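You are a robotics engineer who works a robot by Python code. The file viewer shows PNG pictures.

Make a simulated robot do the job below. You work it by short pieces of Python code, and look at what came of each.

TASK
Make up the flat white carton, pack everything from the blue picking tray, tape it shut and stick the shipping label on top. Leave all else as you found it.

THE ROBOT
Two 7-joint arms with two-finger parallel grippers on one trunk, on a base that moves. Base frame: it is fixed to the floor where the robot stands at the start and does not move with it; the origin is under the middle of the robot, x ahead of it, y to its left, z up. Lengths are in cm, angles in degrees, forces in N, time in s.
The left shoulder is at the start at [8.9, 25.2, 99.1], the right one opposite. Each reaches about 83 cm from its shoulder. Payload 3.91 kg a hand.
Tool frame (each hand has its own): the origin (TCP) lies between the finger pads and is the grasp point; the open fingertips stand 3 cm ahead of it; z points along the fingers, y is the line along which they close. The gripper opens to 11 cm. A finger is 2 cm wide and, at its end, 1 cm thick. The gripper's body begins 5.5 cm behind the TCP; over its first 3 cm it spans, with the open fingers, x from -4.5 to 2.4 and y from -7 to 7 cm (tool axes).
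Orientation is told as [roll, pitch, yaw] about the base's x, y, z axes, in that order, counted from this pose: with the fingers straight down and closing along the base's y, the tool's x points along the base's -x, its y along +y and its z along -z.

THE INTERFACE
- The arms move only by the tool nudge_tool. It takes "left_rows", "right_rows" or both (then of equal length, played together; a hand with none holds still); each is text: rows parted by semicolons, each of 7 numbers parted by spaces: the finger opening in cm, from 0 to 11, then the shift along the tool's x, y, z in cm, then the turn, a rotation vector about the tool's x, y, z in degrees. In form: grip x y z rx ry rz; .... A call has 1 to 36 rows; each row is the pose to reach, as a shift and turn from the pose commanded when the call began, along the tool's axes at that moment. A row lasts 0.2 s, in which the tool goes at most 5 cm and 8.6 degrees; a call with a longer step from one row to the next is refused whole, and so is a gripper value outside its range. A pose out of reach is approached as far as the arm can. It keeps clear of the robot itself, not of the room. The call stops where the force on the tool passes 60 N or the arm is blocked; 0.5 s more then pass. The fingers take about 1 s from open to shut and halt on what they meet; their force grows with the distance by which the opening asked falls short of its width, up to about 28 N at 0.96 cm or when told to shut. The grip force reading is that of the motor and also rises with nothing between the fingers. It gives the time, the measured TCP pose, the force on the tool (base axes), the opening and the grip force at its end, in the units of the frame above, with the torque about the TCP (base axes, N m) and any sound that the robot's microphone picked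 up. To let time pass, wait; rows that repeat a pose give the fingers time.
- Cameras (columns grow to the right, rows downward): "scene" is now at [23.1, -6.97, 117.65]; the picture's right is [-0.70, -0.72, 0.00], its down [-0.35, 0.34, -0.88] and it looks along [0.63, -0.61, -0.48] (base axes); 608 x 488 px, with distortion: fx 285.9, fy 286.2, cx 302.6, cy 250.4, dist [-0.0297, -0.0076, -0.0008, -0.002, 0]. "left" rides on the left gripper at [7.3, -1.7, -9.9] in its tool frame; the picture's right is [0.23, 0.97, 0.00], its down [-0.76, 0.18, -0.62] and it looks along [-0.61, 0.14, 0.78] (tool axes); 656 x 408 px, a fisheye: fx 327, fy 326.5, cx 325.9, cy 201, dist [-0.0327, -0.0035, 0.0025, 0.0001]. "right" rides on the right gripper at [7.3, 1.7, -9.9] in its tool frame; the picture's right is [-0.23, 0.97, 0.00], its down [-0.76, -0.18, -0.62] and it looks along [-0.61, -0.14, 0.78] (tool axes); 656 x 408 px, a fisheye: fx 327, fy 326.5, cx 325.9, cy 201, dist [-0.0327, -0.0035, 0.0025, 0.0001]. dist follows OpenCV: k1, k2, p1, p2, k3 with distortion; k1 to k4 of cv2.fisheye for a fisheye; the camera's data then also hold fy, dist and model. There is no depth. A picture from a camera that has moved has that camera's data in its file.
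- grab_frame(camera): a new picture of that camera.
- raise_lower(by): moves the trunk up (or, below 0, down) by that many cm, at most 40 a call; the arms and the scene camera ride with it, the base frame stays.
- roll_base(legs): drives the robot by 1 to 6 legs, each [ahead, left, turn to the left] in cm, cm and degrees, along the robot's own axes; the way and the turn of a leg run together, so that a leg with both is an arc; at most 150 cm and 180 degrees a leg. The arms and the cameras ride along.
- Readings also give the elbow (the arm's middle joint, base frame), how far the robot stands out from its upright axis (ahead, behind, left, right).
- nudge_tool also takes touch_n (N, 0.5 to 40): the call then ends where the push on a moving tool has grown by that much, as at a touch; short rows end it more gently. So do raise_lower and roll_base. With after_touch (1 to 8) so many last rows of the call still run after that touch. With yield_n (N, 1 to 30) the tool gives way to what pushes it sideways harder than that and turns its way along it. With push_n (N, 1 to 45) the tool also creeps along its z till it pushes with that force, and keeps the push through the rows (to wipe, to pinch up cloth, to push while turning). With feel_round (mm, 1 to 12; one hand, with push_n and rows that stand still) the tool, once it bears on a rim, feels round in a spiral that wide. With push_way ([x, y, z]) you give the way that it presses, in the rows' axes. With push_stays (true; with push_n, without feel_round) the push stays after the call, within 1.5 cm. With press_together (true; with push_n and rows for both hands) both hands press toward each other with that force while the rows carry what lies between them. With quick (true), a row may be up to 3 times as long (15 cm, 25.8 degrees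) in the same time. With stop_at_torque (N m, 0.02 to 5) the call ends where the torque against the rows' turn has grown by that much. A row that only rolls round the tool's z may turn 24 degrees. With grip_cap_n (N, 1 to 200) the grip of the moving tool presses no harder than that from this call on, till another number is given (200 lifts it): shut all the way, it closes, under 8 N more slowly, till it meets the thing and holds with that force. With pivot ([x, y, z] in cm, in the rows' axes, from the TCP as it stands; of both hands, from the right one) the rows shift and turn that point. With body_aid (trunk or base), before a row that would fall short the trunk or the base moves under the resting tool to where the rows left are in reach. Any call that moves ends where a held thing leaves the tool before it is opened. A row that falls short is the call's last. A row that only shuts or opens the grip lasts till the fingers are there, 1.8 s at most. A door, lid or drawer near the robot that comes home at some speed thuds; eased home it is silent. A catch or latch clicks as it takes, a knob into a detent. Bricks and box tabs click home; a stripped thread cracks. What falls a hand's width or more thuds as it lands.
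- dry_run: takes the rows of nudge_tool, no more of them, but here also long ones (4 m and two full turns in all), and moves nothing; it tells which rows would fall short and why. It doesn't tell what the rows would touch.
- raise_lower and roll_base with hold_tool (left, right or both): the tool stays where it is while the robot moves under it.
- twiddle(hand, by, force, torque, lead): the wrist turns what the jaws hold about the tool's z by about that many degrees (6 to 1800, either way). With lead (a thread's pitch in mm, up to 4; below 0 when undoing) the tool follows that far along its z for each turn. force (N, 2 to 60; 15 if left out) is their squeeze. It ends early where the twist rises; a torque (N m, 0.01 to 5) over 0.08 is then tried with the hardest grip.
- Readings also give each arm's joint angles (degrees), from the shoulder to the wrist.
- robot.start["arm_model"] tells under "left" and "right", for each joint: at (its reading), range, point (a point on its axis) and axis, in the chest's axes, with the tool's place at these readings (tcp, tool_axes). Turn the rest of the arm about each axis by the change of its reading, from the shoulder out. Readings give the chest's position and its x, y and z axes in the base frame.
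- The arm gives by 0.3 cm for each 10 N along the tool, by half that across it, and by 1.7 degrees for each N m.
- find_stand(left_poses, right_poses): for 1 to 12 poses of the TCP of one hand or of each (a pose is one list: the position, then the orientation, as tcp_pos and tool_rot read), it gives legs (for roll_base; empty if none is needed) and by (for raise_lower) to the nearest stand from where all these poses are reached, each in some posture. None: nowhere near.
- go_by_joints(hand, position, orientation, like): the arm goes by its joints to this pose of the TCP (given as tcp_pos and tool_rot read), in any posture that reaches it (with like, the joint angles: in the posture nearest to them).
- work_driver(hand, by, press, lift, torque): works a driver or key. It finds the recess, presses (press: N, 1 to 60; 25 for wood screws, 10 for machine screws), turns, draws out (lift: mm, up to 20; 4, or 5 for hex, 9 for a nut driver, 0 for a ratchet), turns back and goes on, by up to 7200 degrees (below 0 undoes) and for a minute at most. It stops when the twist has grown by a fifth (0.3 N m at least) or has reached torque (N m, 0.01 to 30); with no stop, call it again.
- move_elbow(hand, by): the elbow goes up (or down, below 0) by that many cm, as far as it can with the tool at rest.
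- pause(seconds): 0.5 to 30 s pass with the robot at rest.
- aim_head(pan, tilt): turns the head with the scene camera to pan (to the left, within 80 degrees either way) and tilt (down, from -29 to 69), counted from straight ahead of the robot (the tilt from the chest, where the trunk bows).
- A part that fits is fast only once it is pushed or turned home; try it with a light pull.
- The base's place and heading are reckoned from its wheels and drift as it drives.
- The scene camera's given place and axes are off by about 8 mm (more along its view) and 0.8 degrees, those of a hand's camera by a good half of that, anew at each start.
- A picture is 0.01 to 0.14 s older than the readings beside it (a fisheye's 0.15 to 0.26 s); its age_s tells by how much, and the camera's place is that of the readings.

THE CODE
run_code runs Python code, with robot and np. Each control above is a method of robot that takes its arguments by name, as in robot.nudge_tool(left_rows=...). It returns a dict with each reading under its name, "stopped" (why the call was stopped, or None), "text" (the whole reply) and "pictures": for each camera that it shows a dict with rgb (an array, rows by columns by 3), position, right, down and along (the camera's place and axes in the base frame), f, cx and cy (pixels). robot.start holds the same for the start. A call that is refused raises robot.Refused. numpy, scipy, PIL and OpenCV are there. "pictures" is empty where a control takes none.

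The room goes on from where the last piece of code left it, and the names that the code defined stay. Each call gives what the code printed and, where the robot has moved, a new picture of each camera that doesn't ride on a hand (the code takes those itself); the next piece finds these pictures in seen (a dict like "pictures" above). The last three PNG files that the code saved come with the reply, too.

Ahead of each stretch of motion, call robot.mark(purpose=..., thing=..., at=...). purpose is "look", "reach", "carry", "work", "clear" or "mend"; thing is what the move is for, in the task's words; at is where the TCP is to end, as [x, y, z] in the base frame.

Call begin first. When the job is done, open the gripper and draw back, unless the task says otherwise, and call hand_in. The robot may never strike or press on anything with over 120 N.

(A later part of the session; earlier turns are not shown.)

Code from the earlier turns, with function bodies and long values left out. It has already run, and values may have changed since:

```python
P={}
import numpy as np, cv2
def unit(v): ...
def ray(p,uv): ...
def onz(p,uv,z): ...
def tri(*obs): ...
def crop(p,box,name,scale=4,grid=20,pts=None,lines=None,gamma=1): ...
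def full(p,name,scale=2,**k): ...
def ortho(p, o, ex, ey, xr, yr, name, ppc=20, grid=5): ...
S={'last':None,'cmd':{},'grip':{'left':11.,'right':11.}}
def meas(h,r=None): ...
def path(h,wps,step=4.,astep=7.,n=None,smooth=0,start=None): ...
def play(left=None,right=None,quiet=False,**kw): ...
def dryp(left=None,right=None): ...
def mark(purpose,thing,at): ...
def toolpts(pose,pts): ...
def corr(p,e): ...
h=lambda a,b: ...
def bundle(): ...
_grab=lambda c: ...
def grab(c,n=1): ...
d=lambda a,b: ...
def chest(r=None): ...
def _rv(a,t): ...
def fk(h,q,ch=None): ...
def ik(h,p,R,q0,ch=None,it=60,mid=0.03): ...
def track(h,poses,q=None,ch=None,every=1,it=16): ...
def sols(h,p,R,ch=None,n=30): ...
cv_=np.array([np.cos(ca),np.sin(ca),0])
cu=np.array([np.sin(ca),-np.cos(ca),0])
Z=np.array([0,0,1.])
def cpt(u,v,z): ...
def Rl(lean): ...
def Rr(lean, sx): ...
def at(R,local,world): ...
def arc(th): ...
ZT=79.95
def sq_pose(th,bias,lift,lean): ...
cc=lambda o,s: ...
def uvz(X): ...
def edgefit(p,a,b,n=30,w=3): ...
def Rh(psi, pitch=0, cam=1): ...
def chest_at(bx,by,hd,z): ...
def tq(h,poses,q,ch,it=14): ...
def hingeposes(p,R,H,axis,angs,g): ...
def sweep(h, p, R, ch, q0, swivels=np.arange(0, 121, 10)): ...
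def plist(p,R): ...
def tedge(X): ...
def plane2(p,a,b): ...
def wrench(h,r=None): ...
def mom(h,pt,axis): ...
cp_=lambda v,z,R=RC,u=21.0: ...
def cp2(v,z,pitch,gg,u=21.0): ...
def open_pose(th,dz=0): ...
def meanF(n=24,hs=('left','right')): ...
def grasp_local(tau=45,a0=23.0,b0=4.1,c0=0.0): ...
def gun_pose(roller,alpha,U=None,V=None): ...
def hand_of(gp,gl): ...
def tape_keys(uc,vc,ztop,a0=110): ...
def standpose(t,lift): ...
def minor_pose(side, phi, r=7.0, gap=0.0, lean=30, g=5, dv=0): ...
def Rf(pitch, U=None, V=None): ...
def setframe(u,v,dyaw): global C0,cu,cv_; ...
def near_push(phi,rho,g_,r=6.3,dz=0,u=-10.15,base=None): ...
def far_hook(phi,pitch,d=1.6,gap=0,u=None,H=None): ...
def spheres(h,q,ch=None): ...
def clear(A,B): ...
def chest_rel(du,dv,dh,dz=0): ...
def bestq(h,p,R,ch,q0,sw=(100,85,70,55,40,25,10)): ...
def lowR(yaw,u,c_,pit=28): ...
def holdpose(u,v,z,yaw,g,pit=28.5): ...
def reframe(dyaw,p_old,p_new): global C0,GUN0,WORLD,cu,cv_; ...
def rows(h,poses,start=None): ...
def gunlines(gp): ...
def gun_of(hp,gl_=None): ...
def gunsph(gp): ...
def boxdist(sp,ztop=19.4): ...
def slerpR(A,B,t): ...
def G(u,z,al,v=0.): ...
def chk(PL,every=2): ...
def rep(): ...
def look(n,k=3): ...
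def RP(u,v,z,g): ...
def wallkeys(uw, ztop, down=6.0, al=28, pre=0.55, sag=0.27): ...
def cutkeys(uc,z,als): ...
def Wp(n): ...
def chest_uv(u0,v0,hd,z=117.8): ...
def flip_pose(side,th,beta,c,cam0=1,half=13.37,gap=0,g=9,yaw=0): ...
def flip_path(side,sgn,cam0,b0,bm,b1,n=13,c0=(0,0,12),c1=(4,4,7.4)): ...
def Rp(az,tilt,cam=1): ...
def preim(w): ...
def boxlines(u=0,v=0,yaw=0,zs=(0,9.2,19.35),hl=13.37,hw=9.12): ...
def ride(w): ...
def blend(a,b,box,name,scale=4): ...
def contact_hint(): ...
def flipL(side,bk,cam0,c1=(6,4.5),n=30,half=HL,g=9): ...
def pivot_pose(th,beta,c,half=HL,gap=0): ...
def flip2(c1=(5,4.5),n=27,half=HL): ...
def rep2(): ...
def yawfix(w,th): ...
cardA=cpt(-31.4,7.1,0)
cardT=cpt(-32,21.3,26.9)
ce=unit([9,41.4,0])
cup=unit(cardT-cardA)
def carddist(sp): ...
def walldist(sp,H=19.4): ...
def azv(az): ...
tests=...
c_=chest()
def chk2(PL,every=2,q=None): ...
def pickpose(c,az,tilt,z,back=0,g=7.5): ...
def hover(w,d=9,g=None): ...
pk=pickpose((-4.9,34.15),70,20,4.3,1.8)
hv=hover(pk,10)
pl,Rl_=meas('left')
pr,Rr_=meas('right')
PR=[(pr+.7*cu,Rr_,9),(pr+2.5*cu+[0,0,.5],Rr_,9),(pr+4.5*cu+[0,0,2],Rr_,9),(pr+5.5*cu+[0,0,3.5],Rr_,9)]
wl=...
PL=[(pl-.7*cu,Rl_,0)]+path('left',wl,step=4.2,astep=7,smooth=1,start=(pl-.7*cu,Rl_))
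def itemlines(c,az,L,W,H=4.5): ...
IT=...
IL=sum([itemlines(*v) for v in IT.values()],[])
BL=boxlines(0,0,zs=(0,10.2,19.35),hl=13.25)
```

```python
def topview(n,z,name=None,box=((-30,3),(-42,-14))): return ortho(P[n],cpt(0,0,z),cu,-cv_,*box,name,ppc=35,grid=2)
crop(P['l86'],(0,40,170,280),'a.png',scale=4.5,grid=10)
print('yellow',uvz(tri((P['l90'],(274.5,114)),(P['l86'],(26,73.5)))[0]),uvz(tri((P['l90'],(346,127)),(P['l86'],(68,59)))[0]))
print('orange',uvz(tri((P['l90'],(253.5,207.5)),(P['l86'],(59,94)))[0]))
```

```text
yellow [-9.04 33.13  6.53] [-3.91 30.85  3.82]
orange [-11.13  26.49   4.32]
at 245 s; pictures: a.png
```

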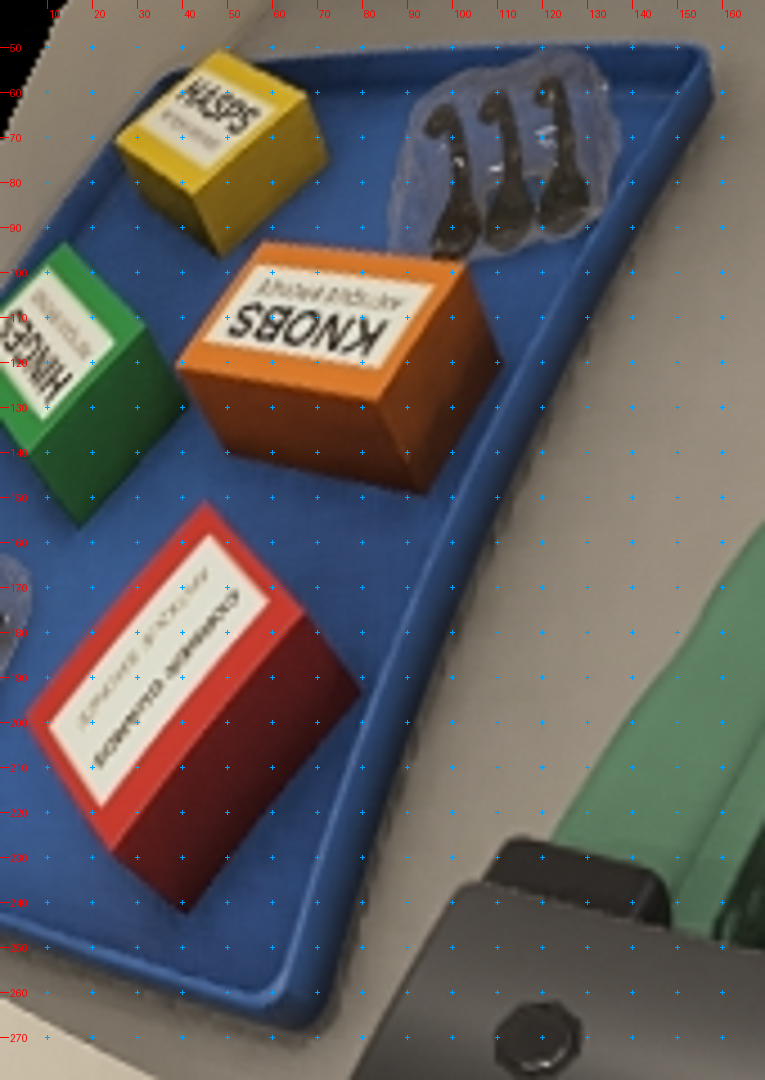

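```python
for nm,a,b in (('y nl',(274.5,114),(42,83)),('y nr',(346,127),(67.5,61)),('y fl',(297,9.5),(25,71)),('y fr',(369,24.5),(48,50.5)),('g fr',(223,59.5),(14,93.5)),('g nl',(144,160),(6,140)),('o fr',(253.5,207.5),(58,93))):
    X,e=tri((P['l90'],a),(P['l86'],b)); print(nm,uvz(X),e)
def vert(p,top_,bot,zb=.3):
    B=onz(p,bot,ZT+zb); o,d=ray(p,top_); t=((B-o)[:2]@d[:2])/(d[:2]@d[:2]); return uvz(B),round((o+t*d)[2]-ZT,2)
print('red',vert(P['l86'],(24,228),(41,242.5)),vert(P['l86'],(67,175),(80,193)))
print('orange',vert(P['l86'],(83,128.5),(94,149.5)),vert(P['l86'],(103,97.5),(111,121)))
print('green',vert(P['l86'],(6,140),(17,157))); print('yellow',vert(P['l86'],(42,83),(48,96.5)))
for z in (4.5,4.8): print('red top',[uvz(onz(P['l86'],uv,ZT+z))[:2] for uv in ((24,228),(67,175),(45,151),(5,197))])
print('orange top',[uvz(onz(P['l86'],uv,ZT+4.35))[:2] for uv in ((83,128.5),(103,97.5),(58,93),(39,120.5))])
```

```text
y nl [-8.6  32.55  3.69] [0.06 0.06]
y nr [-3.97 30.88  3.59] [0.04 0.04]
y fl [-6.01 39.48  3.67] [0. 0.]
y fr [-1.37 37.81  3.71] [0.01 0.01]
g fr [-11.24  36.8    4.26] [0.05 0.05]
g nl [-18.59  31.38   4.21] [0.04 0.04]
o fr [-11.12  26.57   4.5 ] [0.06 0.06]
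red (array([-27.55,  21.35,   0.3 ]), np.float64(3.77)) (array([-21.16,  18.48,   0.3 ]), np.float64(3.73))
orange (array([-15.62,  19.37,   0.3 ]), np.float64(3.99)) (array([-11.3 ,  19.14,   0.3 ]), np.float64(4.19))
green (array([-18.43,  32.27,   0.3 ]), np.float64(3.68))
yellow (array([-7.98, 33.64,  0.3 ]), np.float64(2.99))
red top [array([-27.68,  20.61]), array([-21.5 ,  17.78]), array([-19.36,  22.64]), array([-25.37,  25.59])]
red top [array([-27.75,  20.3 ]), array([-21.65,  17.51]), array([-19.53,  22.31]), array([-25.47,  25.22])]
orange top [array([-15.88,  19.03]), array([-11.34,  18.9 ]), array([-11.03,  26.79]), array([-15.45,  26.91])]
at 245 s; pictures: none, as the robot has not moved
```

```python
IT={'yellow':((-5.05,35.2),70,7.4,4.9,3.7),'green':((-14.9,34.1),68,7.8,4.8,4.25),'orange':((-13.4,22.9),88.5,7.85,4.5,4.4),'red':((-23.4,21.9),155,6.7,5.4,4.2)}
def itemsph(pk,c,az,L,W,H):
    a=azv(az); b=np.cross(Z,a); pts=[cpt(c[0],c[1],z)+i*(L/2-.3)*a+j*(W/2-.3)*b for i in (-1,0,1) for j in (-1,1) for z in (.6,H-.3)]
    return [pk[1].T@(p-pk[0]) for p in pts]
def chk3(PL,loc,every=2):
    q=np.array(S['last']['left_joint angles'],float)
    for i,w in enumerate(PL):
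        q,ep,er=ik('left',w[0],w[1],q,it=16,mid=0.0); sp=spheres('left',q); it=[('item',p,.3) for p in toolpts(w,loc)]
        if i%every==0 or i==len(PL)-1: print(i,uvz(w[0]).round(1),q.round(0).astype(int).tolist(),'%.1f'%ep,'elb z %.0f'%fk('left',q)[2][3][2],'card %.1f %s'%carddist(sp+it),'box %.1f %s %s'%walldist(sp),'item %.1f %s %s'%walldist(it))
pk=pickpose(IT['yellow'][0],70,20,4.1,2.0,6.2)
mark('reach','yellow box of hasps',pk[0])
r=play(left=path('left',[hover(pk,4.5,6.3),pk],step=2.8)+[pk,(pk[0],pk[1],0)],grip_cap_n=15)
P['l91']=grab('left',2); full(P['l91'],'a.png')
loc=itemsph(pk,*IT['yellow'])
def carry(pk,u,v,R,zf,ventry=None,top=26.,vtop=None,mid=None):
    x=uvz(pk[0]); ve=v if ventry is None else ventry
    wl=[(pk[0]+[0,0,5],pk[1],0),(cpt(*(mid or (x[0]*.6+u*.4,max(x[1]-9,18),top-3))),slerpR(pk[1],R,.55),0),(cpt(u*.9+x[0]*.1,ve+6.5,top+1.2),R,0),(cpt(u,ve,top-1),R,0),(cpt(u,ve,14),R,0),(cpt(u,v,zf+3),R,0),(cpt(u,v,zf+.9),R,0)]
    return [(pk[0]+[0,0,1.2],pk[1],0)]+path('left',wl,step=4,astep=7,smooth=1,start=(pk[0]+[0,0,1.2],pk[1]))
PL=carry(pk,3.7,2.1,Rp(90,20),4.7,1.2); chk3(PL,loc,1); dryp(left=PL)
```

```text
!! off left [-0.24 -0.23 -0.25] 0.4932360160290418
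t 247.6 stopped: None
  left [93.02, -26.9, 83.8] [0.1, 20.0, 144.5] F [0.5, 0.7, -0.1] T [0.0, -0.05, -0.01] w 4.97 g 13.3 
     q [102.0, 29.2, -100.7, 43.6, 88.4, -53.0, -161.0] elb [66.91, -1.81, 110.85]
  > left_mean force: [-0.22, -0.26, -0.09]
  > right_mean force: [0.18, 0.03, 0.01]
  > left joints allow a turn about the tool's z of: [10.0, -330.0]
  > stops so far: 1
0 [-5.7 33.3  5.3] [103, 30, -101, 45, 88, -54, -160] 0.0 elb z 112 card 11.2 fore13 box 3.7 fore13 L item 21.8 item far
1 [-5.5 32.8  8.9] [107, 33, -101, 52, 87, -57, -156] 0.0 elb z 114 card 11.2 fore13 box 5.9 fore13 L item 21.3 item far
2 [-4.9 31.3 12.2] [112, 36, -103, 60, 85, -61, -148] 0.0 elb z 116 card 12.1 fore13 box 7.9 fore13 L item 19.9 item far
3 [-4.  29.3 15.4] [116, 38, -103, 68, 83, -64, -140] 0.0 elb z 118 card 13.5 fore18 box 9.8 fore13 L item 17.9 item far
4 [-3.2 27.2 18.5] [120, 39, -103, 75, 83, -69, -132] 0.0 elb z 120 card 15.3 fore18 box 11.0 body far item 16.0 item far
5 [-2.3 25.  21.3] [123, 40, -103, 81, 82, -73, -126] 0.0 elb z 121 card 17.2 fore18 box 10.7 body far item 13.8 item far
6 [-1.4 22.1 23.3] [126, 41, -103, 87, 82, -76, -118] 0.0 elb z 123 card 19.0 fore18 box 10.2 body far item 11.1 item far
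7 [-0.4 18.7 24.4] [128, 41, -103, 94, 82, -79, -110] 0.0 elb z 124 card 19.9 elbow box 9.6 body far item 7.8 item far
8 [ 0.6 15.2 25.3] [129, 41, -102, 101, 82, -82, -102] 0.0 elb z 124 card 20.5 elbow box 9.6 body far item 4.8 item far
9 [ 1.6 11.6 26.2] [131, 40, -102, 107, 83, -85, -94] 0.0 elb z 125 card 21.2 elbow box 10.6 body far item 3.0 item far
10 [ 2.6  8.  26.6] [132, 38, -101, 112, 84, -87, -85] 0.0 elb z 126 card 21.8 elbow box 12.1 body far item 3.4 item far
11 [ 3.2  4.5 26. ] [132, 37, -101, 117, 85, -88, -78] 0.0 elb z 126 card 22.0 elbow box 11.3 body R item 2.8 item far
12 [ 3.6  2.  24. ] [131, 35, -102, 122, 83, -87, -73] 0.0 elb z 126 card 21.5 elbow box 9.4 body R item 1.5 item far
13 [ 3.7  1.2 20.8] [128, 35, -104, 123, 78, -86, -69] 0.0 elb z 124 card 20.3 elbow box 6.4 body R item 1.9 item far
14 [ 3.7  1.2 17. ] [124, 34, -107, 123, 73, -83, -67] 0.0 elb z 122 card 18.9 elbow box 3.5 body R item 1.9 item far
15 [ 3.7  1.4 13.2] [120, 33, -110, 122, 68, -81, -66] 0.0 elb z 120 card 17.6 elbow box 2.0 body R item 1.7 item far
16 [3.7 1.8 9.4] [116, 32, -113, 119, 63, -78, -65] 0.0 elb z 118 card 16.5 elbow box 1.5 cam far item 1.3 item far
17 [3.7 2.1 5.6] [112, 31, -115, 116, 58, -75, -64] 0.0 elb z 116 card 15.7 elbow box -0.9 wrist near item 1.0 item far
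18 of 18 rows: every row is in reach
at 248 s; pictures: scene, a.png
```

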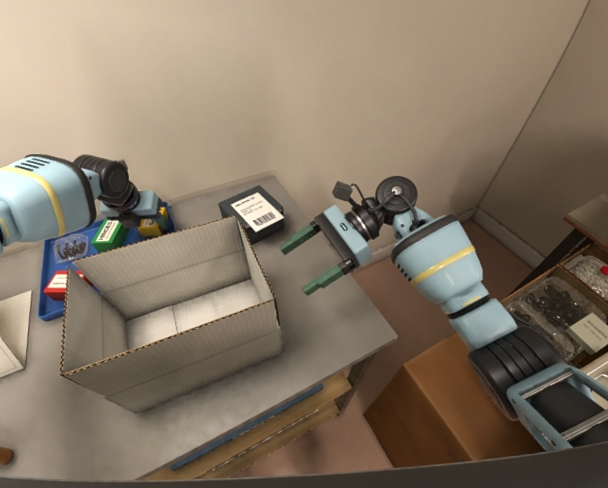

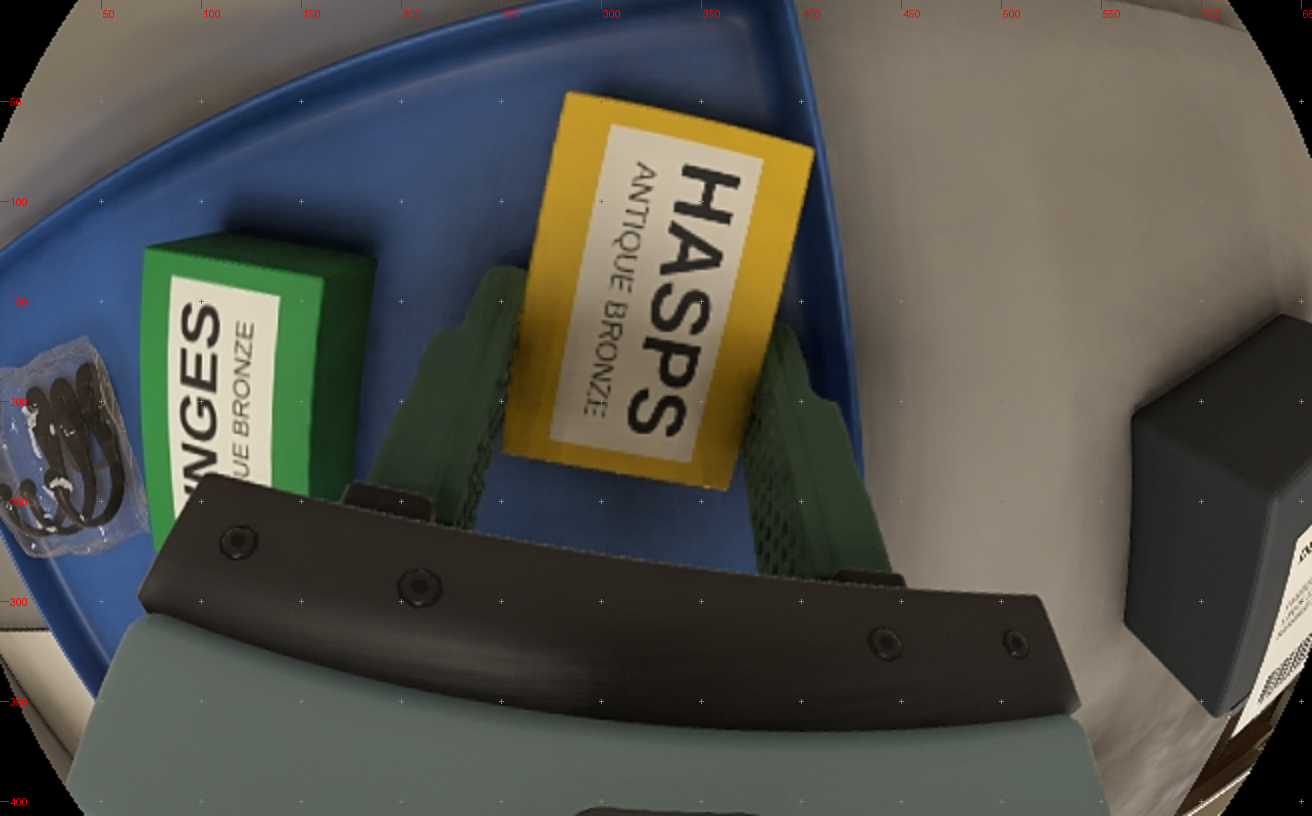

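```python
mark('carry','yellow box of hasps',cpt(3.7,2.1,4.4))
r=play(left=PL)
def Fz(): return S['last']['left_force']
print(uvz(meas('left')[0]))
if not r['stopped'] and r['left_width']>4:
    r=play(left=path('left',[(cpt(3.7,2.1,3.7),None,0)],step=.45),touch_n=2.5); print(uvz(meas('left')[0]))
look(92); full(P['l92'],'a.png',lines=BL); full(P['s92'],'c.png',lines=BL)
```

```text
t 251.8 stopped: None
  left [60.55, -27.47, 85.67] [-0.3, 19.7, 164.4] F [1.0, -0.7, -2.8] T [0.03, -0.03, 0.03] w 4.97 g 14.3 
     q [114.9, 31.0, -116.7, 117.2, 59.4, -74.3, -64.0] elb [68.28, -1.28, 116.1]
  > left joints allow a turn about the tool's z of: [120.0, -280.0]
  > stops so far: 1
[3.53 1.94 5.72]
t 253.4 stopped: stopped in row 5 (left hand): the force on the tool changed by as much as was asked; the commanded pose now lies on the row's line, as far along as the tool got
  left [60.44, -27.62, 84.32] [-0.3, 19.6, 164.4] F [-0.4, 0.2, -0.8] T [0.02, 0.02, -0.02] w 4.97 g 14.3 
     q [112.8, 30.1, -117.8, 115.6, 57.6, -73.1, -63.5] elb [67.72, -1.87, 115.55]
  > left joints allow a turn about the tool's z of: [120.0, -320.0]
  > stops so far: 1
  > stopped in row 5 (left hand): the force on the tool changed by as much as was asked; the commanded pose now lies on the row's line, as far along as the tool got
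[3.7  1.88 4.37]
at 253 s; pictures: scene, a.png, c.png
```

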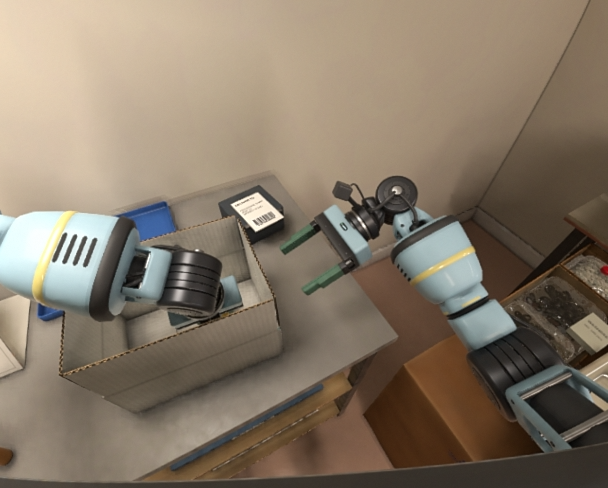

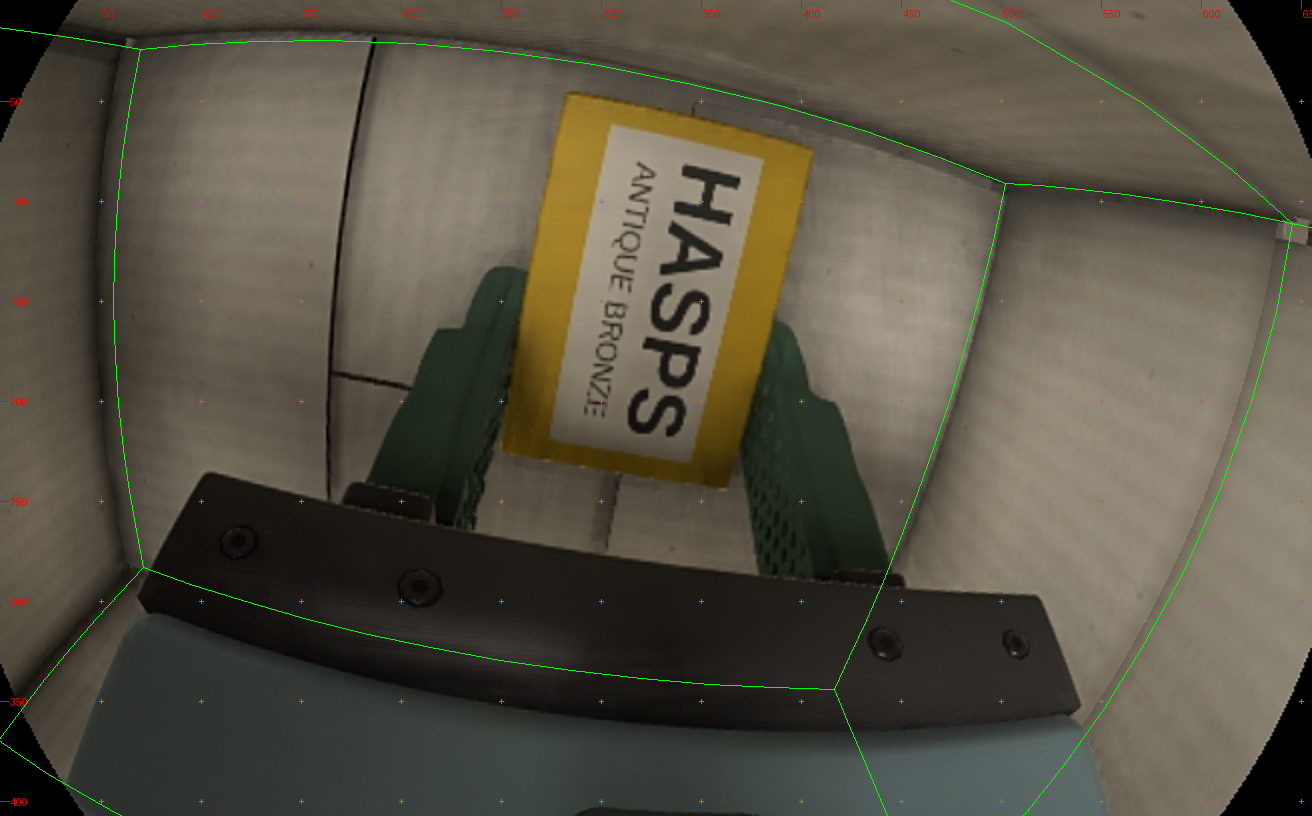

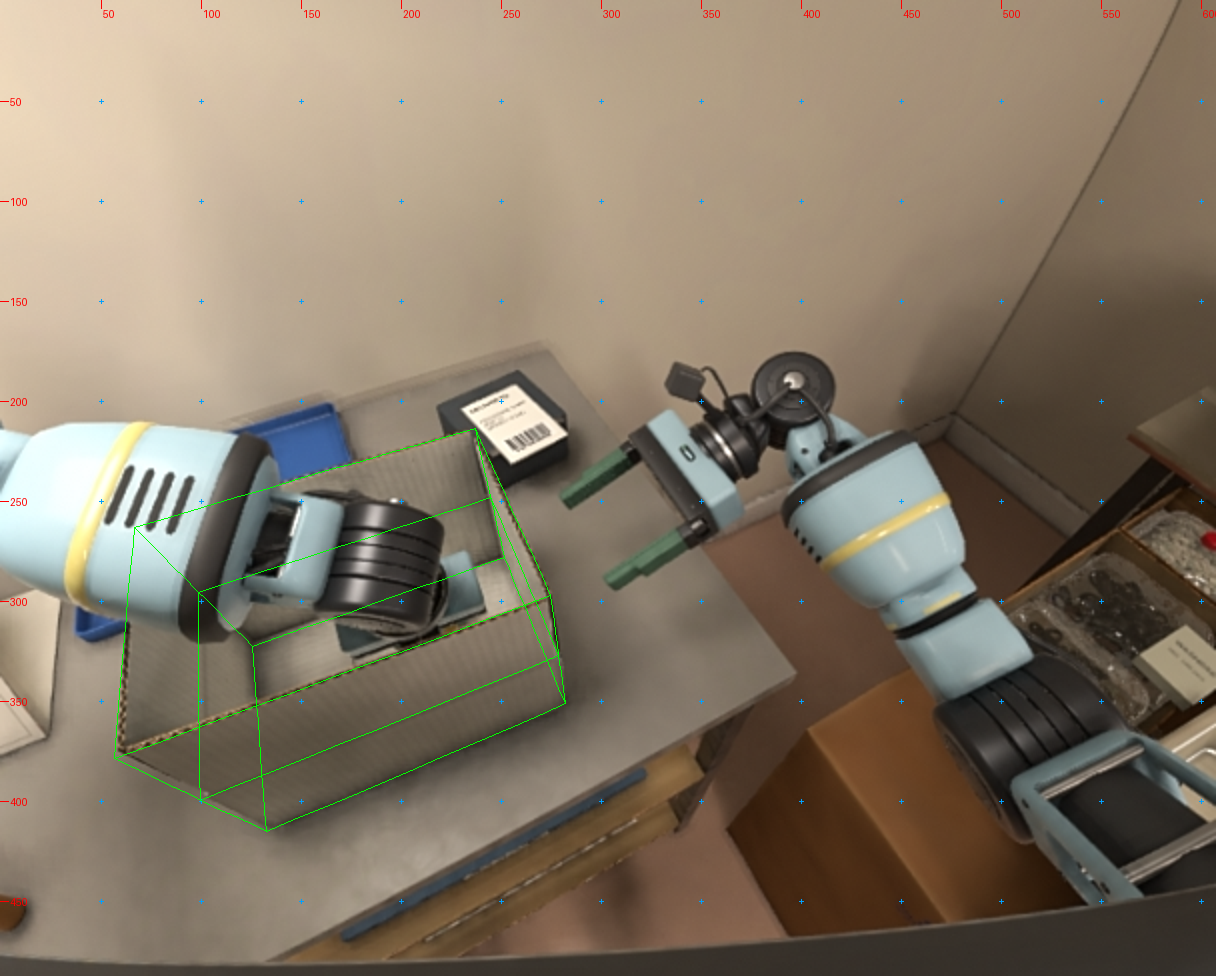

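```python
def fetch(pk,gopen,hov=8,top=24.5,stop_at_hover=False):
    p,R=S['cmd']['left']; x=uvz(p); y=uvz(pk[0]); hv=hover(pk,hov)
    wl=[(cpt(x[0],x[1]*.85,top-4),R,gopen),(cpt(x[0]*.85+y[0]*.15,x[1]+5,top+1),slerpR(R,pk[1],.15),gopen),(cpt(x[0]*.35+y[0]*.65,max(y[1]-11,15),top-1),slerpR(R,pk[1],.75),pk[2]),hv]
    out=[(p,R,gopen),(p+[0,0,1.5],R,gopen)]+path('left',wl,step=4.2,astep=7.5,smooth=1,start=(p+[0,0,1.5],R))
    out=[(a,b,max(c,min(gopen,pk[2]))) for a,b,c in out]
    if not stop_at_hover: out+=path('left',[hover(pk,3.5),pk],step=2.6,start=hv[:2])
    return [(a,b,max(c,min(gopen,pk[2]))) if i<len(out)-4 else (a,b,pk[2]) for i,(a,b,c) in enumerate(out)]
S['cmd']['left']=(meas('left')[0],Rp(90,20))
pk=pickpose(IT['green'][0],68,20,4.6,2.0,6.4)
PL=fetch(pk,6.2); print([round(w[2],1) for w in PL]); chk2(PL,2); r=dryp(left=PL)
if 'every row' in r['text']:
    mark('reach','green box of hinges',pk[0])
    r=play(left=PL+[pk,(pk[0],pk[1],0)])
    P['l93']=grab('left',2); full(P['l93'],'a.png'); print(uvz(meas('left')[0]))
```

```text
[6.2, 6.2, 6.2, 6.2, 6.2, 6.2, 6.2, 6.2, 6.3, 6.3, 6.4, 6.4, 6.4, 6.4, 6.4, 6.4, 6.4, 6.4, 6.4, 6.4]
0 [4. 2. 4.] [113, 30, -118, 116, 57, -74, -62] 0.0 elb z 116 card 15.8 elbow box -1.9 wrist near
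2 [ 4.  2. 10.] [119, 32, -114, 120, 64, -77, -64] 0.0 elb z 119 card 17.0 elbow box 1.8 cam far
4 [ 4.  2. 18.] [127, 34, -109, 122, 75, -82, -68] 0.0 elb z 123 card 19.7 elbow box 4.1 body R
6 [ 2.  5. 24.] [133, 40, -105, 119, 82, -83, -81] 0.0 elb z 126 card 21.6 elbow box 2.1 tip far
8 [-2. 11. 25.] [134, 47, -106, 112, 83, -80, -100] 0.0 elb z 125 card 21.8 elbow box 3.0 tip far
10 [-7. 18. 24.] [131, 52, -107, 102, 83, -75, -121] 0.0 elb z 124 card 18.1 fore13 box 7.9 tip far
12 [-11.  23.  21.] [127, 55, -108, 92, 84, -68, -137] 0.0 elb z 121 card 12.7 body box 8.6 body far
14 [-15.  28.  15.] [120, 54, -109, 80, 86, -60, -151] 0.0 elb z 119 card 6.6 fore9 box 9.7 body L
16 [-16.  30.  10.] [113, 51, -108, 69, 90, -54, -160] 0.0 elb z 116 card 3.1 fore9 box 10.0 fore9 L
18 [-16.  32.   6.] [108, 47, -108, 61, 92, -50, -164] 0.0 elb z 114 card 2.9 fore9 box 8.1 fore9 L
19 [-16.  32.   5.] [106, 44, -107, 57, 93, -49, -166] 0.0 elb z 113 card 2.9 fore13 box 7.4 fore9 L
20 of 20 rows: every row is in reach
t 259.2 stopped: None
  left [94.96, -16.99, 84.39] [0.0, 19.6, 142.4] F [-0.2, -0.3, 0.7] T [0.02, -0.02, 0.01] w 5.0 g 13.4 
     q [104.3, 43.7, -104.8, 55.0, 92.6, -50.1, -167.6] elb [68.27, 6.31, 112.53]
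  > left_mean force: [0.1, -0.05, -0.19]
  > right_mean force: [-0.16, -0.24, 0.18]
  > left joints allow a turn about the tool's z of: [0.0, -340.0]
  > stops so far: 1
[-15.53  32.45   4.44]
at 259 s; pictures: scene, a.png
```

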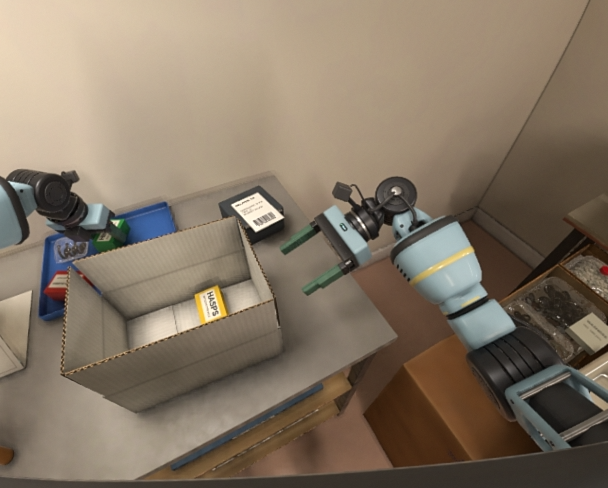

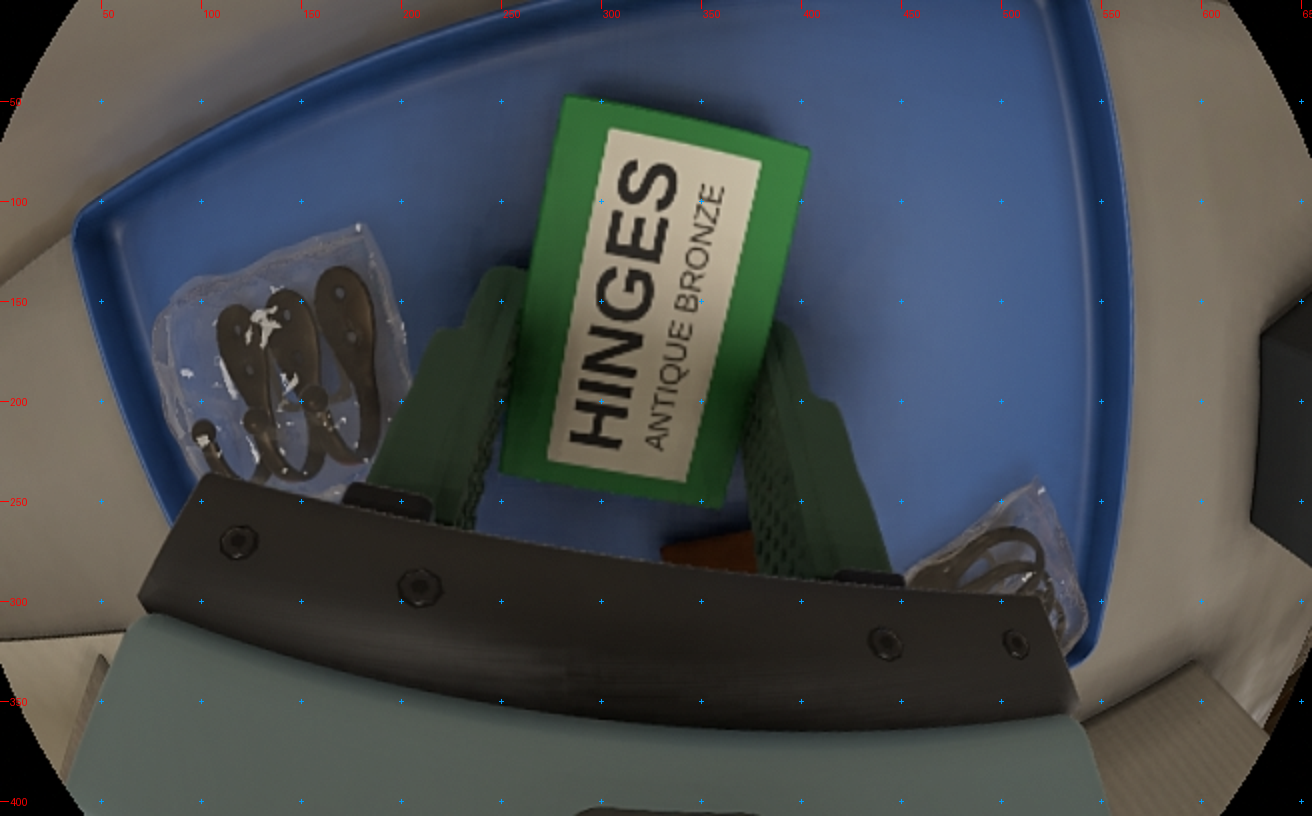

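```python
loc=itemsph(pk,*IT['green'])
PL=carry(pk,-4.0,2.2,Rp(90,20),5.0,1.3,top=26.5); chk3(PL,loc,2); r=dryp(left=PL)
if 'every row' in r['text']:
    mark('carry','green box of hinges',cpt(-4,2.2,4.95))
    r=play(left=PL); print(uvz(meas('left')[0]))
    if not r['stopped'] and r['left_width']>4:
        r=play(left=path('left',[(cpt(-4.0,2.2,4.3),None,0)],step=.45),touch_n=2.5); print(uvz(meas('left')[0]))
    look(94); full(P['l94'],'a.png',lines=BL)
```

```text
0 [-15.6  32.2   5.8] [106, 45, -105, 58, 92, -51, -166] 0.0 elb z 114 card 3.1 fore13 box 7.9 fore9 L item 20.5 item L
2 [-14.6  30.3  12.7] [115, 50, -107, 71, 88, -58, -155] 0.0 elb z 117 card 5.4 fore9 box 10.6 fore9 L item 18.6 item L
4 [-12.6  26.3  18.8] [123, 53, -107, 84, 84, -66, -139] 0.0 elb z 121 card 10.5 fore9 box 10.2 body far item 14.8 item far
6 [-10.3  21.4  23.7] [130, 55, -106, 96, 83, -75, -124] 0.0 elb z 123 card 14.6 body box 10.0 body far item 10.1 item far
8 [-7.8 14.7 25.8] [134, 55, -106, 110, 83, -81, -107] 0.0 elb z 124 card 19.6 body box 10.1 body far item 4.2 item far
10 [-5.3  7.8 27.2] [136, 52, -104, 121, 85, -87, -90] 0.0 elb z 126 card 23.4 elbow box 11.8 body L item 3.4 item far
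12 [-4.1  2.  24.3] [135, 50, -105, 131, 82, -86, -77] 0.0 elb z 126 card 22.7 elbow box 9.4 body L item 1.1 item far
14 [-4.   1.3 17.2] [127, 48, -111, 133, 71, -82, -71] 0.0 elb z 122 card 19.8 elbow box 3.5 body L item 1.6 item far
16 [-4.   1.9  9.7] [118, 46, -116, 129, 58, -77, -68] 0.0 elb z 118 card 17.1 elbow box 1.7 body L item 1.0 item far
17 [-4.   2.2  5.9] [114, 45, -119, 126, 53, -74, -67] 0.0 elb z 116 card 15.9 elbow box -0.6 wrist near item 0.7 item far
18 of 18 rows: every row is in reach
t 263.3 stopped: None
  left [62.62, -20.23, 85.65] [0.1, 19.8, 164.4] F [0.3, 0.0, -0.6] T [-0.01, 0.05, -0.02] w 5.0 g 13.5 
     q [115.0, 44.7, -119.9, 126.1, 53.5, -73.0, -67.3] elb [68.18, 7.1, 116.76]
  > left joints allow a turn about the tool's z of: [120.0, -290.0]
  > stops so far: 1
[-4.    2.06  5.7 ]
t 264.6 stopped: stopped in row 4 (left hand): the force on the tool changed by as much as was asked; the commanded pose now lies on the row's line, as far along as the tool got
  left [62.82, -20.37, 84.78] [0.1, 19.8, 164.4] F [0.0, 0.2, -2.9] T [0.02, 0.08, 0.0] w 5.0 g 13.7 
     q [113.8, 44.4, -120.1, 125.1, 52.3, -72.4, -67.2] elb [68.77, 6.87, 116.45]
  > left joints allow a turn about the tool's z of: [120.0, -330.0]
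  > stops so far: 1
  > stopped in row 4 (left hand): the force on the tool changed by as much as was asked; the commanded pose now lies on the row's line, as far along as the tool got
[-3.92  2.29  4.83]
at 265 s; pictures: scene, a.png
```

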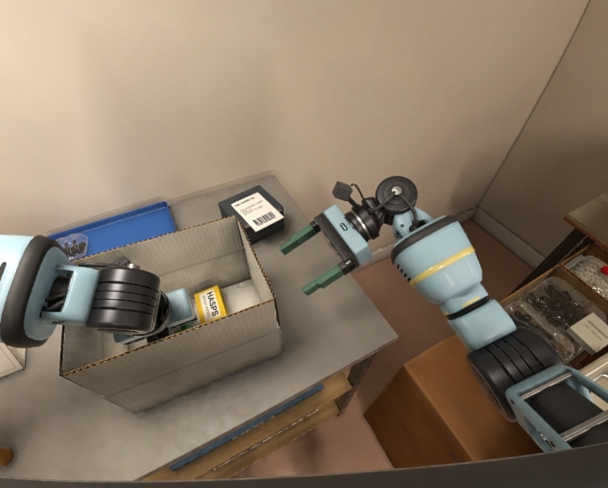

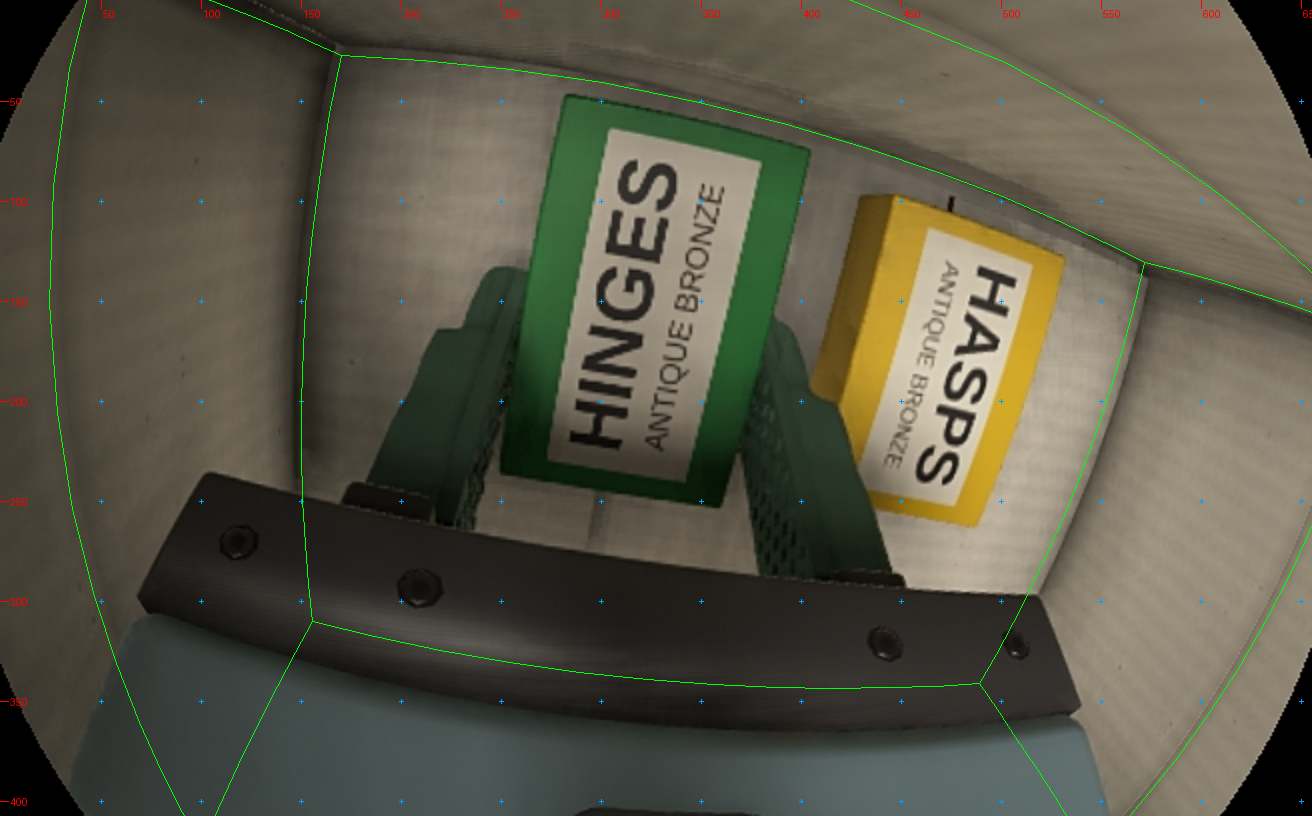

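```python
q92=np.array([112.8,30.1,-117.8,115.6,57.6,-73.1,-63.5]); pts=fk('left',q92)[2]; wr_,el_=pts[5],pts[3]; ax=unit(el_-wr_)
for uv in ((124,216),(100,321),(70,211),(38,302),(20,215),(5,284),(195,251),(185,313)):
    o,d=ray(P['s92'],uv); n=unit(np.cross(d,ax)); A=np.column_stack([d,-ax,n]); s=np.linalg.solve(A,wr_-o); print(uv,'along %.1f radius %.1f'%(s[1],abs(s[2])))
S['cmd']['left']=(meas('left')[0],Rp(90,20))
pk=pickpose(IT['orange'][0],88.5,0,4.8,-.7,6.2)
PL=fetch(pk,6.1); chk2(PL,2); r=dryp(left=PL)
if 'every row' in r['text']:
    mark('reach','orange box of knobs',pk[0])
    r=play(left=PL[:-4]); P['l95']=grab('left',3); 
    full(P['l95'],'a.png',lines=sum([itemlines(*IT[k]) for k in ('orange','red')],[])); topview('l95',4.3,'b.png')
```

```text
(124, 216) along 8.5 radius 6.9
(100, 321) along 8.8 radius 5.3
(70, 211) along 13.7 radius 6.4
(38, 302) along 14.8 radius 3.8
(20, 215) along 18.0 radius 5.0
(5, 284) along 18.0 radius 2.3
(195, 251) along 0.1 radius 4.2
(185, 313) along 0.1 radius 3.7
0 [-4.  2.  5.] [114, 44, -120, 125, 52, -73, -66] 0.0 elb z 116 card 15.6 elbow box -1.4 wrist near
2 [-4.  2. 10.] [120, 46, -117, 129, 60, -77, -69] 0.0 elb z 119 card 17.4 elbow box 1.8 body L
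4 [-4.  2. 18.] [130, 49, -111, 132, 73, -81, -74] 0.0 elb z 123 card 20.5 elbow box 4.2 tip L
6 [-5.  7. 24.] [136, 52, -108, 123, 84, -83, -88] 0.0 elb z 125 card 22.8 elbow box 1.6 tip far
8 [-9. 13. 24.] [134, 54, -108, 106, 94, -83, -109] 0.0 elb z 124 card 18.6 body box 3.4 tip far
10 [-11.  19.  19.] [127, 52, -109, 90, 96, -80, -123] 0.0 elb z 122 card 13.3 fore13 box 7.2 body L
12 [-13.  24.  13.] [119, 47, -110, 72, 99, -76, -136] 0.0 elb z 119 card 8.3 fore13 box 9.5 body far
14 [-13.  24.   8.] [114, 45, -111, 70, 98, -71, -137] 0.0 elb z 117 card 7.0 fore13 box 7.2 fore9 L
16 [-13.  24.   5.] [110, 44, -111, 67, 98, -68, -138] 0.0 elb z 115 card 6.5 fore13 box 5.1 fore9 L
17 of 17 rows: every row is in reach
t 268.1 stopped: None
  left [85.89, -16.89, 92.72] [0.0, -0.2, 162.9] F [0.0, 0.2, -0.1] T [-0.02, -0.02, 0.04] w 6.21 g 0.0 
     q [116.5, 46.6, -107.1, 70.8, 97.3, -77.3, -137.2] elb [68.31, 7.58, 118.29]
  > left joints allow a turn about the tool's z of: [30.0, -310.0]
  > stops so far: 1
at 268 s; pictures: scene, a.png, b.png
```

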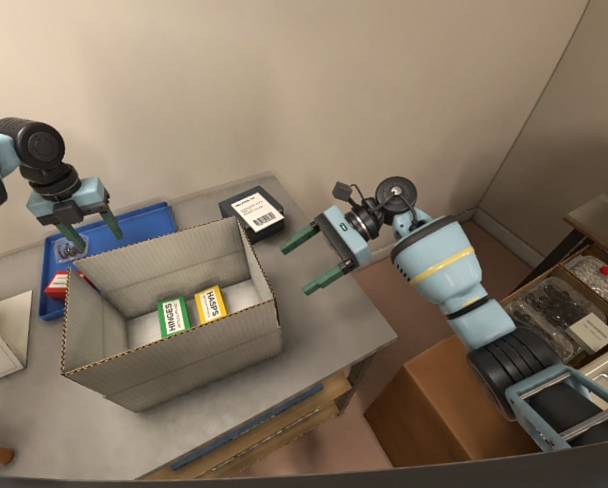

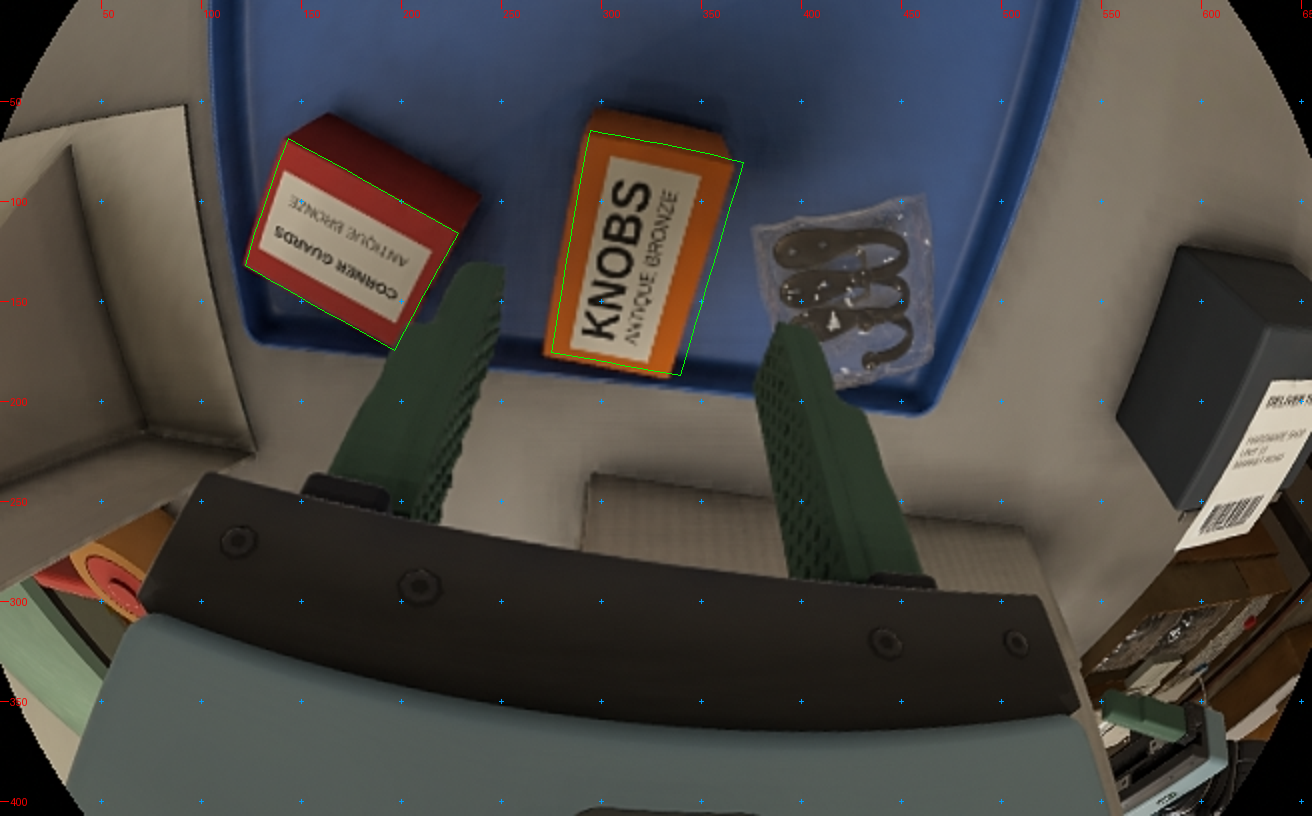

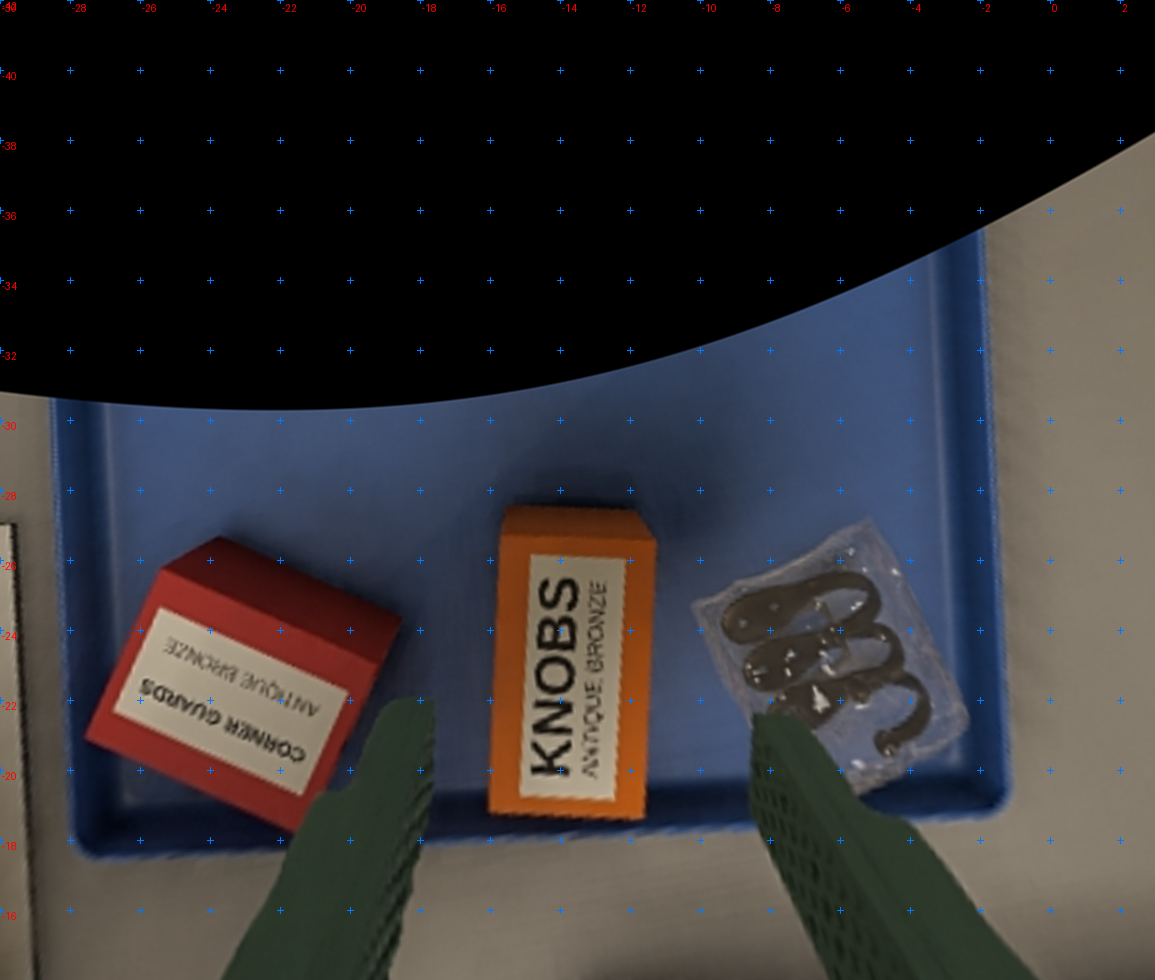

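```python
IT['orange']=((-13.7,22.7),88,8.0,4.5,4.4)
pk=pickpose(IT['orange'][0],88,0,4.9,-.8,6.1)
r=play(left=path('left',[hover(pk,3.5),pk],step=2.6)+[pk,(pk[0],pk[1],0)]); print(uvz(meas('left')[0]))
P['l96']=grab('left',2); topview('l96',4.4,'a.png')
loc=itemsph(pk,*IT['orange'])
def carry2(pk,u,v,R,zf,ve,top=26.5,far=7.5):
    x=uvz(pk[0])
    wl=[(pk[0]+[0,0,7],pk[1],0),(cpt(x[0]*.75+u*.25,x[1]-4,top-2),slerpR(pk[1],R,.45),0),(cpt(u*.75+x[0]*.25,ve+far,top+1),R,0),(cpt(u,ve,top-1),R,0),(cpt(u,ve,15),R,0),(cpt(u,v,11),R,0),(cpt(u,v,zf+.9),R,0)]
    return [(pk[0]+[0,0,1.2],pk[1],0)]+path('left',wl,step=3.8,astep=7,smooth=1,start=(pk[0]+[0,0,1.2],pk[1]))
PL=carry2(pk,3.7,-3.5,Rp(90,0),5.35,-2.8,top=27); chk3(PL,loc,1); r=dryp(left=PL)
```

```text
t 270.2 stopped: None
  left [86.04, -16.52, 84.65] [0.0, -0.2, 162.4] F [0.5, 0.4, 0.2] T [0.01, -0.02, 0.01] w 4.48 g 13.7 
     q [109.3, 44.2, -109.0, 66.4, 96.5, -69.2, -139.3] elb [68.07, 6.21, 114.36]
  > left_mean force: [-0.09, 0.1, -0.19]
  > right_mean force: [-0.11, -0.14, -0.11]
  > left joints allow a turn about the tool's z of: [30.0, -320.0]
  > stops so far: 1
[-13.67  23.72   4.7 ]
0 [-13.7  23.5   6.1] [111, 45, -109, 69, 96, -70, -138] 0.0 elb z 115 card 6.4 fore13 box 5.9 fore9 L item 9.5 item L
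1 [-13.6  23.4   9.7] [115, 47, -108, 71, 97, -74, -137] 0.0 elb z 117 card 7.2 fore13 box 8.1 fore9 L item 9.4 item L
2 [-13.   22.9  13.3] [118, 48, -108, 74, 97, -78, -135] 0.0 elb z 118 card 8.6 fore13 box 8.9 body far item 8.9 item far
3 [-12.1  22.   16.7] [122, 48, -107, 77, 98, -81, -132] 0.0 elb z 120 card 10.7 fore13 box 9.0 body far item 8.1 item far
4 [-11.  21.  20.] [125, 48, -106, 80, 99, -84, -129] 0.0 elb z 121 card 13.0 fore13 box 10.0 body far item 7.0 item far
5 [-9.8 19.7 23. ] [128, 48, -105, 82, 101, -87, -126] 0.0 elb z 123 card 15.4 fore13 box 11.3 body far item 5.8 item far
6 [-8.3 17.6 25. ] [131, 48, -104, 87, 102, -89, -122] 0.0 elb z 124 card 17.5 fore13 box 11.9 body far item 3.9 item far
7 [-6.5 14.7 26. ] [132, 47, -104, 93, 103, -90, -115] 0.0 elb z 124 card 19.5 fore13 box 11.9 body far item 2.1 item far
8 [-4.7 11.6 26.6] [133, 47, -103, 99, 104, -90, -109] 0.0 elb z 125 card 21.2 fore18 box 12.1 body far item 3.0 item far
9 [-2.9  8.5 27.2] [134, 45, -102, 104, 105, -89, -102] 0.0 elb z 126 card 22.1 elbow box 12.8 body far item 3.3 item far
10 [-1.   5.3 27.6] [135, 44, -102, 108, 106, -89, -96] 0.0 elb z 126 card 22.5 elbow box 13.5 body far item 3.5 item far
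11 [ 0.8  2.2 27.3] [135, 41, -101, 112, 107, -87, -89] 0.0 elb z 127 card 22.6 elbow box 14.1 body far item 4.8 item far
12 [ 2.4 -0.6 26.2] [135, 38, -101, 116, 106, -85, -83] 0.0 elb z 127 card 22.6 elbow box 13.0 body R item 4.2 item near
13 [ 3.4 -2.3 24.2] [133, 36, -102, 118, 104, -83, -79] 0.0 elb z 126 card 22.1 elbow box 10.4 body near item 1.7 item near
14 [ 3.7 -2.8 20.9] [130, 35, -105, 119, 100, -79, -77] 0.0 elb z 125 card 20.9 elbow box 7.2 body near item 1.2 item near
15 [ 3.7 -2.9 17.2] [127, 35, -107, 120, 95, -76, -76] 0.0 elb z 123 card 19.5 elbow box 3.9 body near item 1.1 item near
16 [ 3.7 -3.1 13.6] [123, 34, -110, 119, 90, -73, -74] 0.0 elb z 121 card 18.2 elbow box 1.2 body near item 0.9 item near
17 [ 3.7 -3.4  9.9] [120, 33, -113, 118, 86, -71, -73] 0.0 elb z 119 card 17.1 elbow box 0.5 body near item 0.6 item near
18 [ 3.7 -3.5  6.2] [116, 32, -115, 116, 81, -68, -72] 0.0 elb z 117 card 16.2 elbow box 0.4 body near item 0.5 item near
19 of 19 rows: every row is in reach
at 270 s; pictures: scene, a.png
```

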